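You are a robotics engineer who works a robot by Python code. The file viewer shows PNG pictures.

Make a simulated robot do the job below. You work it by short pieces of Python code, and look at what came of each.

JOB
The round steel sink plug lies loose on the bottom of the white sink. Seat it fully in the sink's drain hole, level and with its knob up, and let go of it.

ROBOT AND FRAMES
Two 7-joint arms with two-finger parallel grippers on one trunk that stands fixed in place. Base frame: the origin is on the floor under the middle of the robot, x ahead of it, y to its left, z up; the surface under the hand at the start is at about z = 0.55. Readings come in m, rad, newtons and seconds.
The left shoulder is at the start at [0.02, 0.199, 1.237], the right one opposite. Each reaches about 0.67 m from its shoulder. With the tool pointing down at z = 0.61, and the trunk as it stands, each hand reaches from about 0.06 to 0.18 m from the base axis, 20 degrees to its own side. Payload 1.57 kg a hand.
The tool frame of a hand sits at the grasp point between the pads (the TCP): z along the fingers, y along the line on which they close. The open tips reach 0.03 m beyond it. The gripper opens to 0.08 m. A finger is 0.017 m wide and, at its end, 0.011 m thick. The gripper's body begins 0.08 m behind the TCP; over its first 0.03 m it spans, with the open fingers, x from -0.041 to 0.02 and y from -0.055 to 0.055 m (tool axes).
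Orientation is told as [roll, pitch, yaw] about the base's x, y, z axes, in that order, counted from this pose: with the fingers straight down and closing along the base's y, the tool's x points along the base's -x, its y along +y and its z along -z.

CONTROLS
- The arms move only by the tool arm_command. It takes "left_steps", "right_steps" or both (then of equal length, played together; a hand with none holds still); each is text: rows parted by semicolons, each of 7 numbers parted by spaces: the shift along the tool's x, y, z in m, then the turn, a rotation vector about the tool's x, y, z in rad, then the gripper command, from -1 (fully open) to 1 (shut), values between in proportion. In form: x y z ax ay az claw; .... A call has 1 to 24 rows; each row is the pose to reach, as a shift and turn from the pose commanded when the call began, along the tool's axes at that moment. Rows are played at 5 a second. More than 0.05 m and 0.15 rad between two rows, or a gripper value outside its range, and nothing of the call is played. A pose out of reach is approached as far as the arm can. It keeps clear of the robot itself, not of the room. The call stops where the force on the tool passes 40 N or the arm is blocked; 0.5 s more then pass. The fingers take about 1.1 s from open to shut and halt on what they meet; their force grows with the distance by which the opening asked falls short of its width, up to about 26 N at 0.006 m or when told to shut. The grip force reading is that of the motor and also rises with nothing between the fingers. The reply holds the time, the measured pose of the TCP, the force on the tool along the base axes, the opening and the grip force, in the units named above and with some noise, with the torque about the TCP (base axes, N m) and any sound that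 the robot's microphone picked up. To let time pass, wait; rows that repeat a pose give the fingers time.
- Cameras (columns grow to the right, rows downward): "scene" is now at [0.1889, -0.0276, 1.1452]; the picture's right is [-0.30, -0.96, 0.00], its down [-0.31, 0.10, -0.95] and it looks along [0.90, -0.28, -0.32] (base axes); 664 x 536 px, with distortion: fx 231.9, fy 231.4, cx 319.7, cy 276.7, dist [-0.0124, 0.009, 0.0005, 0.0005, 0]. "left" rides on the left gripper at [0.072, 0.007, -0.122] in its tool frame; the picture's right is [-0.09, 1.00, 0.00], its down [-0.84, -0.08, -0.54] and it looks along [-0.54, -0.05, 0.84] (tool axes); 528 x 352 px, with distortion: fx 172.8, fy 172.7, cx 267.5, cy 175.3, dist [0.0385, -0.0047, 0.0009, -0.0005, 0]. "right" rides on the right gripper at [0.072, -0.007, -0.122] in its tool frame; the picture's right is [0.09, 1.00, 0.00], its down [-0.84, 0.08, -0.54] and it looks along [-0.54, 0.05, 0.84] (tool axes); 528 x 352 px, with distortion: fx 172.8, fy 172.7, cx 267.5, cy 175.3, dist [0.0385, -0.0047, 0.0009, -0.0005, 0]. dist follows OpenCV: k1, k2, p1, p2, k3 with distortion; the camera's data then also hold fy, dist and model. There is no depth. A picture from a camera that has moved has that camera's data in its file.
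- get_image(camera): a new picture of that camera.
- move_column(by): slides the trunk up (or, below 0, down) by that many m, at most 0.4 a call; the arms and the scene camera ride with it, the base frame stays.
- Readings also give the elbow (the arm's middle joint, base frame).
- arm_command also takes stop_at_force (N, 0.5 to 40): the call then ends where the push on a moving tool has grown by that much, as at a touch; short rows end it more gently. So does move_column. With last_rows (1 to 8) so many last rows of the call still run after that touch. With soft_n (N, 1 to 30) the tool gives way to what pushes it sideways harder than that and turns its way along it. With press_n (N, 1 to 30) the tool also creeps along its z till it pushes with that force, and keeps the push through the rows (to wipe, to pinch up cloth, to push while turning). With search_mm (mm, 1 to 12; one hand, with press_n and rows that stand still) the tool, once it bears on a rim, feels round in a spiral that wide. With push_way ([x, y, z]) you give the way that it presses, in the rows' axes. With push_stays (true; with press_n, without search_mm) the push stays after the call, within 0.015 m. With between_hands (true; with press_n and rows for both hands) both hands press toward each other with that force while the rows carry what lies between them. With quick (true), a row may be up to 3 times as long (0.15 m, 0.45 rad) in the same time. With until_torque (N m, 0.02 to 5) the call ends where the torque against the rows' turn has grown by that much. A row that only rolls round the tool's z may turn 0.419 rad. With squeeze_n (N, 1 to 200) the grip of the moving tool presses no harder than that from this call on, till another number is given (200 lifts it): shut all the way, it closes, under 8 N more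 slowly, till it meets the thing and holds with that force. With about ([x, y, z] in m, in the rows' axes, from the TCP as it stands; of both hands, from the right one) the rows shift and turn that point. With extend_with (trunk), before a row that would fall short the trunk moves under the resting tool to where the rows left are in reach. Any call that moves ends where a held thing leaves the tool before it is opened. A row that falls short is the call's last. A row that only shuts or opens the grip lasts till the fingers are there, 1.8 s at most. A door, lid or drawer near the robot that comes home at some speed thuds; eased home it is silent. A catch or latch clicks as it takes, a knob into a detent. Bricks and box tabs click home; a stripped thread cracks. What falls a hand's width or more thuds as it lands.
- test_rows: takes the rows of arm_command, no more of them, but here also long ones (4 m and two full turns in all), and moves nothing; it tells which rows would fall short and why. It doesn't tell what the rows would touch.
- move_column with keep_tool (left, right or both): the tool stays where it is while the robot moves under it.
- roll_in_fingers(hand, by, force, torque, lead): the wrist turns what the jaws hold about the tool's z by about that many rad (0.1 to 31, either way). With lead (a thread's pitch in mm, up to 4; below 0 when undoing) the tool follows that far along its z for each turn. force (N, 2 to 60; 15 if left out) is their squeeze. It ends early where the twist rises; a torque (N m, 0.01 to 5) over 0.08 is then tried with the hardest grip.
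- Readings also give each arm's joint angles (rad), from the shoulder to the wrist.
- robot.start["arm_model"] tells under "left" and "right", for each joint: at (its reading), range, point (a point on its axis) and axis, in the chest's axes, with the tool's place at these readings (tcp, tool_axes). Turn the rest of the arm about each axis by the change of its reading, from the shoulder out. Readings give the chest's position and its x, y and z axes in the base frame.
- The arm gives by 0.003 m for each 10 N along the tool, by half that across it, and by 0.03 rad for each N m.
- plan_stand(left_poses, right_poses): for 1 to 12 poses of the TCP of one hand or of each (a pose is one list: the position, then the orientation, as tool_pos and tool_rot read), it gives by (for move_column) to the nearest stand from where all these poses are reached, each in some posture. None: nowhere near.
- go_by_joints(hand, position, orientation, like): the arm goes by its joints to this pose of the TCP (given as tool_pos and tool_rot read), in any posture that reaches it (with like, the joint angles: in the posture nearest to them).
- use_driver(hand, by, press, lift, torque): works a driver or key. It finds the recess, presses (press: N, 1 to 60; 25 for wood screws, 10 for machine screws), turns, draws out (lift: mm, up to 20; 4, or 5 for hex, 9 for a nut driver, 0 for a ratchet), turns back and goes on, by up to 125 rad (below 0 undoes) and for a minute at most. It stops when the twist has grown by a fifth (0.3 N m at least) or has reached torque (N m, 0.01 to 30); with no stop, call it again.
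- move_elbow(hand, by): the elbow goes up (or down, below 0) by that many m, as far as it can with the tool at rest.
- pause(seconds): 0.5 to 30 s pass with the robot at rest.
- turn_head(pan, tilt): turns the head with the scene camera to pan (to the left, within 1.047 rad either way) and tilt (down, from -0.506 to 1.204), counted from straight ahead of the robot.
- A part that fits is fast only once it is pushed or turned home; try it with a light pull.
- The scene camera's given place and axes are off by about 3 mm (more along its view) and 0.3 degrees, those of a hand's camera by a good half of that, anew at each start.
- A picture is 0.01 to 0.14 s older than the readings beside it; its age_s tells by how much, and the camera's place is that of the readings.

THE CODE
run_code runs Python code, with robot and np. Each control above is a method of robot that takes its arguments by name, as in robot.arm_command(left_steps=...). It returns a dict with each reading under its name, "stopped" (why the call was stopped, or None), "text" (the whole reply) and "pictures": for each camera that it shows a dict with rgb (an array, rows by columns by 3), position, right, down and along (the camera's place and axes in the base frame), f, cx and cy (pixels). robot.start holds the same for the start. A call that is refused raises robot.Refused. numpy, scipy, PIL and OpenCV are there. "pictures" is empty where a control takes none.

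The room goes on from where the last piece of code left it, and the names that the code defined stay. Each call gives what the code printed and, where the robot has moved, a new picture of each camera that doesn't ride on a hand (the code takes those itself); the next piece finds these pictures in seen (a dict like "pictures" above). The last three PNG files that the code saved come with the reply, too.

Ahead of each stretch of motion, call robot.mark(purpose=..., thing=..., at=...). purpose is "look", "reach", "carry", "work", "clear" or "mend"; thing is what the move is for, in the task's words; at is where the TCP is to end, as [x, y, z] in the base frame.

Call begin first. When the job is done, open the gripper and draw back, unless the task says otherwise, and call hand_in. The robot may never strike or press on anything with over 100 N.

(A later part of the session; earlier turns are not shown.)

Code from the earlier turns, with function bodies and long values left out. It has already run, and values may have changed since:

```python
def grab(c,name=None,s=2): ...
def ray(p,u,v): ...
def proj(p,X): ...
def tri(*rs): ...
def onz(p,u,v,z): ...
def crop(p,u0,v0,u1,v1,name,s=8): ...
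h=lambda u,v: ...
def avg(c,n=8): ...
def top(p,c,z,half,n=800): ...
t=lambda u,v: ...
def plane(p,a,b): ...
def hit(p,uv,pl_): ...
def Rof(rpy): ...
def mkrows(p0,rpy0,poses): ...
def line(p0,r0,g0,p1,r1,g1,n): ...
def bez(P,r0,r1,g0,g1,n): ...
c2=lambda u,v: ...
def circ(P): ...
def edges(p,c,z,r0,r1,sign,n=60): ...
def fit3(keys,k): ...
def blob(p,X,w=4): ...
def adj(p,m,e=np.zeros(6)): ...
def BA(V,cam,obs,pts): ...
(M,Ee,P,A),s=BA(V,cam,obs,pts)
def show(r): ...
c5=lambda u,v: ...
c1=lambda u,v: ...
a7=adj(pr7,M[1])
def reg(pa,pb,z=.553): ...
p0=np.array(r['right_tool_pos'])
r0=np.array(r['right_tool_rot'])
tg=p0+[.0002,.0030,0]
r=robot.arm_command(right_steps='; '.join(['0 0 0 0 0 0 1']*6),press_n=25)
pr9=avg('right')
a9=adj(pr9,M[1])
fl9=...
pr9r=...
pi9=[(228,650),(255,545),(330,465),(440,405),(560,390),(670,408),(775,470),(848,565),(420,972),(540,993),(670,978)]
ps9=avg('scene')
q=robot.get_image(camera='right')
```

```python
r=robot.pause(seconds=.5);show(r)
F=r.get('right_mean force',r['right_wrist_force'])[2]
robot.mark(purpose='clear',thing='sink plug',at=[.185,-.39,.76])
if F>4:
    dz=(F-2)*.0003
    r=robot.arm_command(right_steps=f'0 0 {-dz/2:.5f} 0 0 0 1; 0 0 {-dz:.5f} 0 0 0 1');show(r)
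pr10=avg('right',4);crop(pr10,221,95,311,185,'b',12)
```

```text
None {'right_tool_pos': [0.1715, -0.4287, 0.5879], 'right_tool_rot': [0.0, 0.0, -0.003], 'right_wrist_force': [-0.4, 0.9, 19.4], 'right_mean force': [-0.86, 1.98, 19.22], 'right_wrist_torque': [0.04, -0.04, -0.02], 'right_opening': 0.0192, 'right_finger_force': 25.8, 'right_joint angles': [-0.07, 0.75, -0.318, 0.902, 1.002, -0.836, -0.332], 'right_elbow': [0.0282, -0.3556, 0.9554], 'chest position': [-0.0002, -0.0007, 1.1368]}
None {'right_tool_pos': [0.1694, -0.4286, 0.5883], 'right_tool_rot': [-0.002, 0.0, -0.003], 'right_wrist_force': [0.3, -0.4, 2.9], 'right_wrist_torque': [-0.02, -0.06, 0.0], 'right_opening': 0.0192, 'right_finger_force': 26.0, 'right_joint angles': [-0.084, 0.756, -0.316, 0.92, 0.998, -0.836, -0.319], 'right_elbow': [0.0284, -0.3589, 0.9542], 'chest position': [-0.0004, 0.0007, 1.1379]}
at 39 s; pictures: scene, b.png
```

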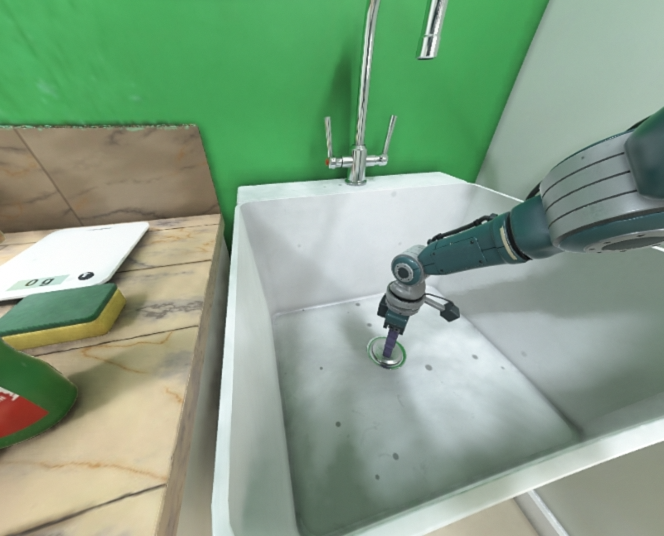

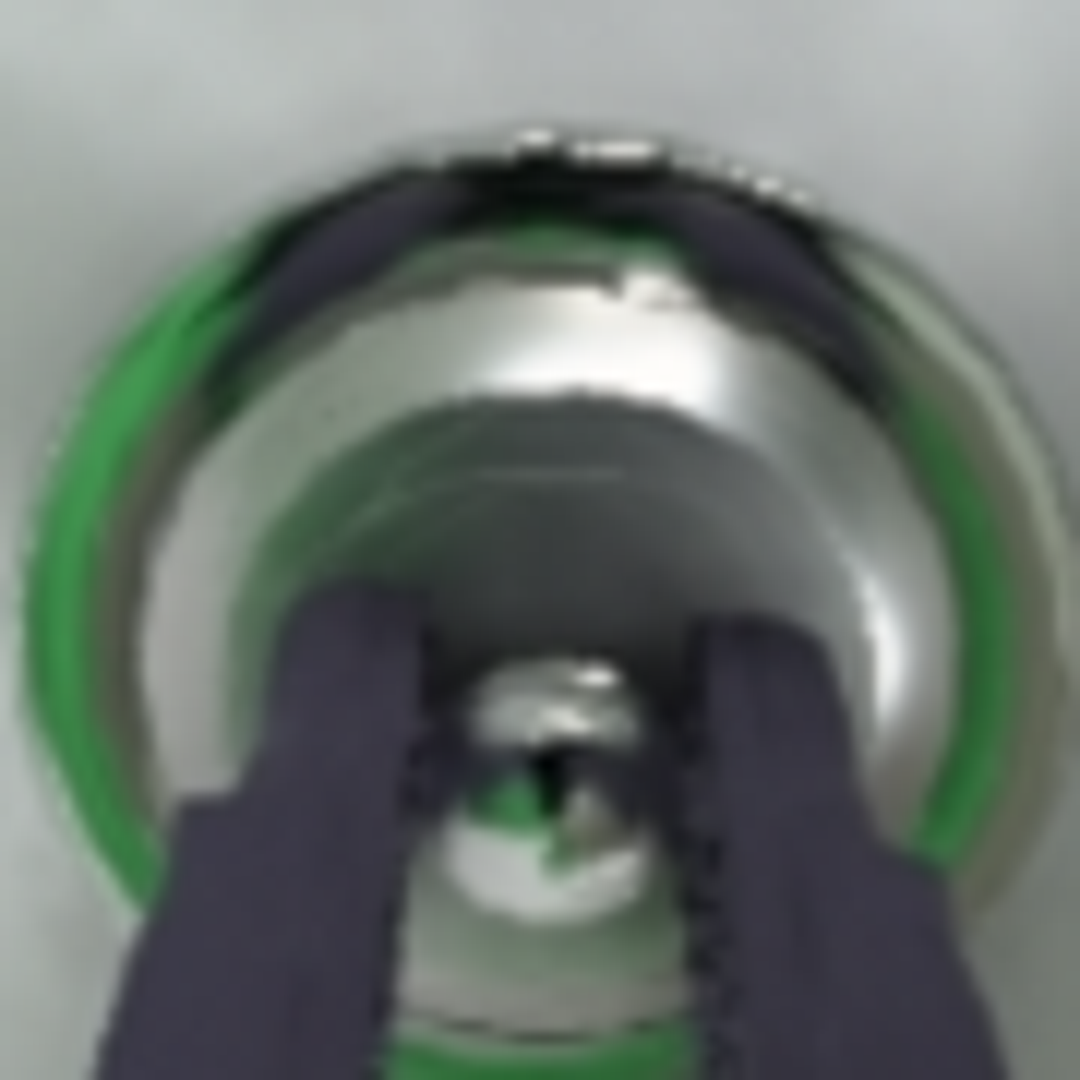

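```python
robot.mark(purpose='work',thing='sink plug',at=[.1716,-.4286,.5885])
r=robot.arm_command(right_steps='-0.0012 0 -0.0002 0 0 0 1; -0.0023 0 -0.0004 0 0 0 1');show(r)
pr11=avg('right',4);crop(pr11,221,95,311,185,'b',12)
```

```text
None {'right_tool_pos': [0.1712, -0.4262, 0.5875], 'right_tool_rot': [0.001, 0.005, -0.003], 'right_wrist_force': [-0.8, -0.4, -0.4], 'right_wrist_torque': [-0.01, -0.02, -0.03], 'right_opening': 0.0192, 'right_finger_force': 26.4, 'right_joint angles': [-0.073, 0.754, -0.319, 0.918, 0.993, -0.845, -0.314], 'right_elbow': [0.0314, -0.3561, 0.9567], 'chest position': [-0.0006, 0.0009, 1.1381]}
at 40 s; pictures: scene, b.png
```

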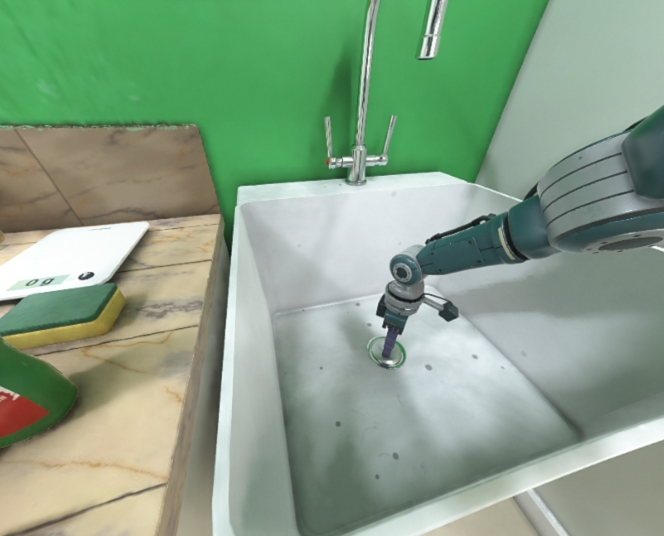

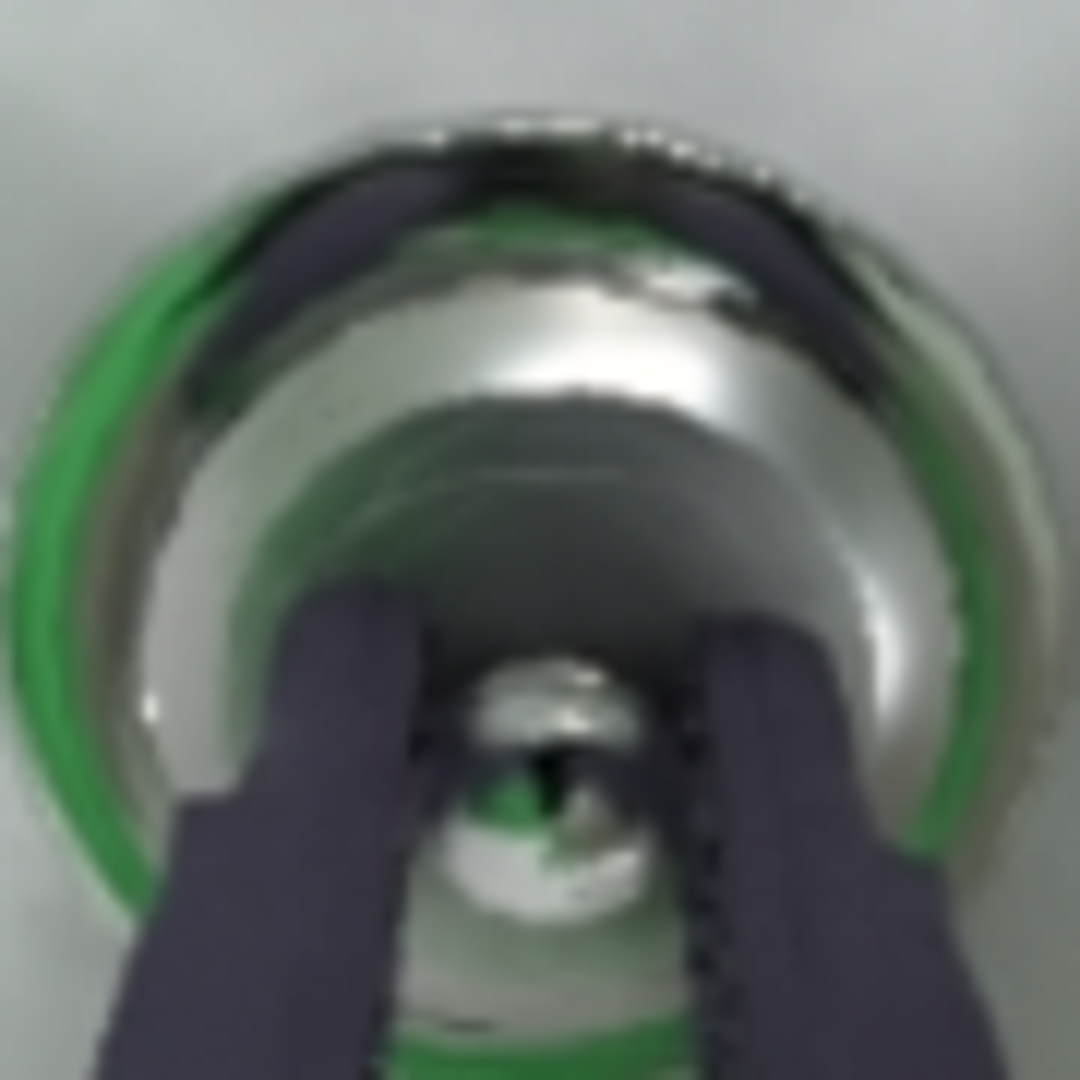

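```python
r=robot.arm_command(right_steps='-0.0004 -0.0008 0 0 0 0 1; -0.0008 -0.0016 0 0 0 0 1');show(r)
pr12=avg('right',4);crop(pr12,221,95,311,185,'b',12)
```

```text
None {'right_tool_pos': [0.1713, -0.4295, 0.5881], 'right_tool_rot': [0.001, 0.005, -0.003], 'right_wrist_force': [0.0, -0.2, 0.3], 'right_wrist_torque': [0.03, -0.05, -0.01], 'right_opening': 0.0192, 'right_finger_force': 25.8, 'right_joint angles': [-0.063, 0.752, -0.319, 0.901, 1.0, -0.845, -0.33], 'right_elbow': [0.0324, -0.3571, 0.958], 'chest position': [-0.0006, 0.0009, 1.1381]}
at 40 s; pictures: scene, b.png
```

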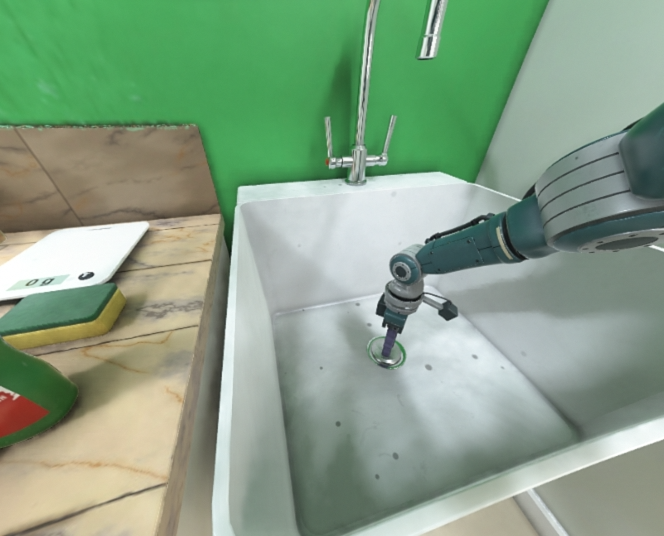

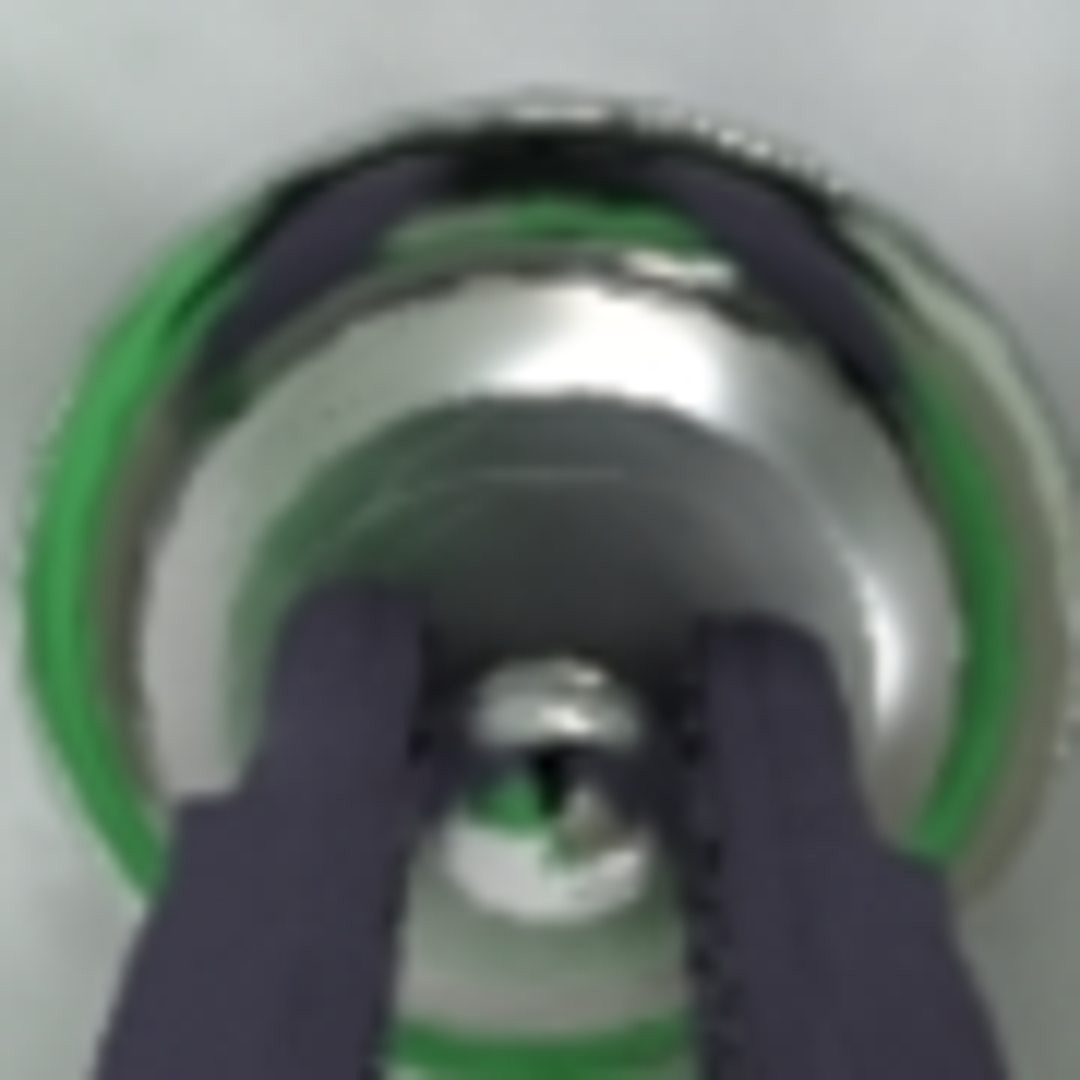

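```python
robot.mark(purpose='clear',thing='sink plug',at=[.172,-.428,.72])
r=robot.arm_command(right_steps='0 0 0 0 0 0 0.35');show(r)
p0=np.array(r['right_tool_pos']);r0=np.array(r['right_tool_rot'])
assert r['right_opening']>.023
r=robot.arm_command(right_steps=mkrows(p0,r0,line(p0,r0,.35,[.172,-.428,.72],[0,0,0],-1,9)));show(r)
pr13=avg('right');ps13=avg('scene');a13=adj(pr13,M[1]);s13=adj(ps13,M[2])
u,v=proj(a13,[.1724,-.4285,.558])[0].astype(int);print(u-40,v-40);crop(pr13,u-40,v-40,u+40,v+40,'b',13);o13=(u-40,v-40)
crop(ps13,357,323,417,383,'c',16)
```

```text
None {'right_tool_pos': [0.1716, -0.4295, 0.5883], 'right_tool_rot': [0.001, 0.005, -0.003], 'right_wrist_force': [0.1, -0.8, -0.3], 'right_mean force': [0.12, -0.14, -0.19], 'right_wrist_torque': [-0.01, 0.03, 0.01], 'right_opening': 0.0256, 'right_finger_force': 0.0, 'right_joint angles': [-0.063, 0.752, -0.319, 0.902, 1.0, -0.846, -0.33], 'right_elbow': [0.0339, -0.3562, 0.9563], 'chest position': [-0.0006, 0.0009, 1.1382]}
None {'right_tool_pos': [0.1732, -0.4265, 0.7197], 'right_tool_rot': [-0.003, -0.003, -0.004], 'right_wrist_force': [-0.6, 1.0, -0.3], 'right_wrist_torque': [0.01, 0.01, 0.02], 'right_opening': 0.0784, 'right_finger_force': 0.1, 'right_joint angles': [-0.667, 1.21, 0.059, 1.7, 1.141, -1.005, 0.126], 'right_elbow': [-0.0082, -0.4222, 1.0547], 'chest position': [-0.0006, 0.0009, 1.1382]}
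226 76
at 44 s; pictures: scene, b.png, c.png
```

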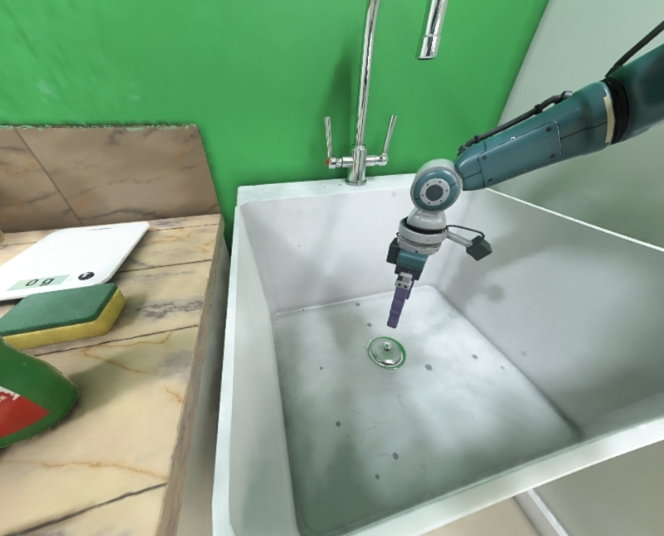

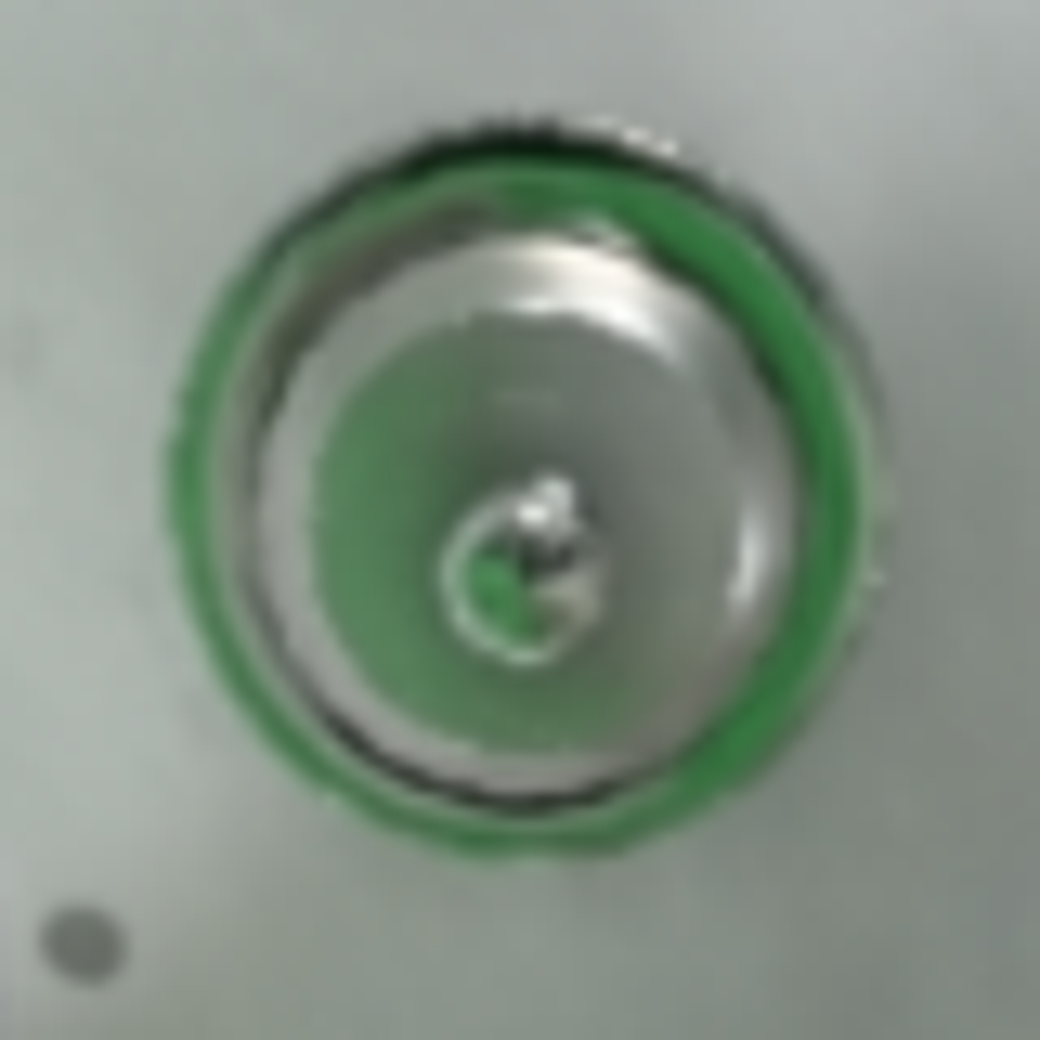

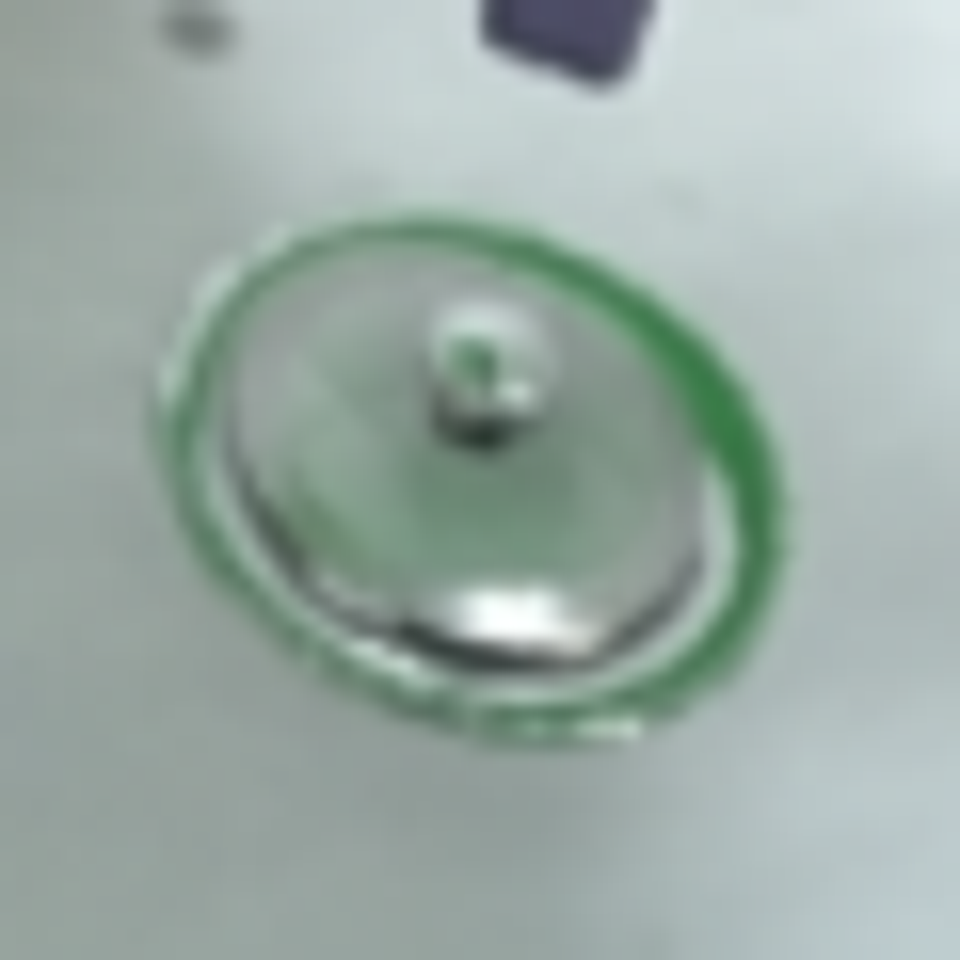

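```python
cc=lambda u,v:(o13[0]+u/13-.5,o13[1]+v/13-.5)
print('knob',tri(ray(a13,*cc(523,578)),ray(s13,357+490/16-.5,323+358/16-.5)))
print('flange',circ([onz(a13,*cc(*a),.552) for a in [(163,470),(215,295),(350,160),(540,113),(730,180),(855,330),(895,510),(845,680),(700,825),(520,865),(340,810),(205,660)]]))
print('disc',circ([onz(a13,*cc(*a),.559) for a in [(257,510),(290,380),(400,268),(530,237),(700,295),(780,420),(800,540),(760,670),(660,765),(520,795),(390,755),(290,650)]]))
```

```text
knob (array([ 0.1735, -0.4295,  0.5732]), [np.float64(0.0001950869535021428), np.float64(0.0001950869535021062)])
flange (array([ 0.1725, -0.4291,  0.0452]), np.float64(0.00020172481701936904))
disc (array([ 0.172 , -0.429 ,  0.0331]), np.float64(0.00021227132759950502))
at 44 s; pictures: none, as the robot has not moved
```

Request:
hand_in()

```text
Handed in.
```

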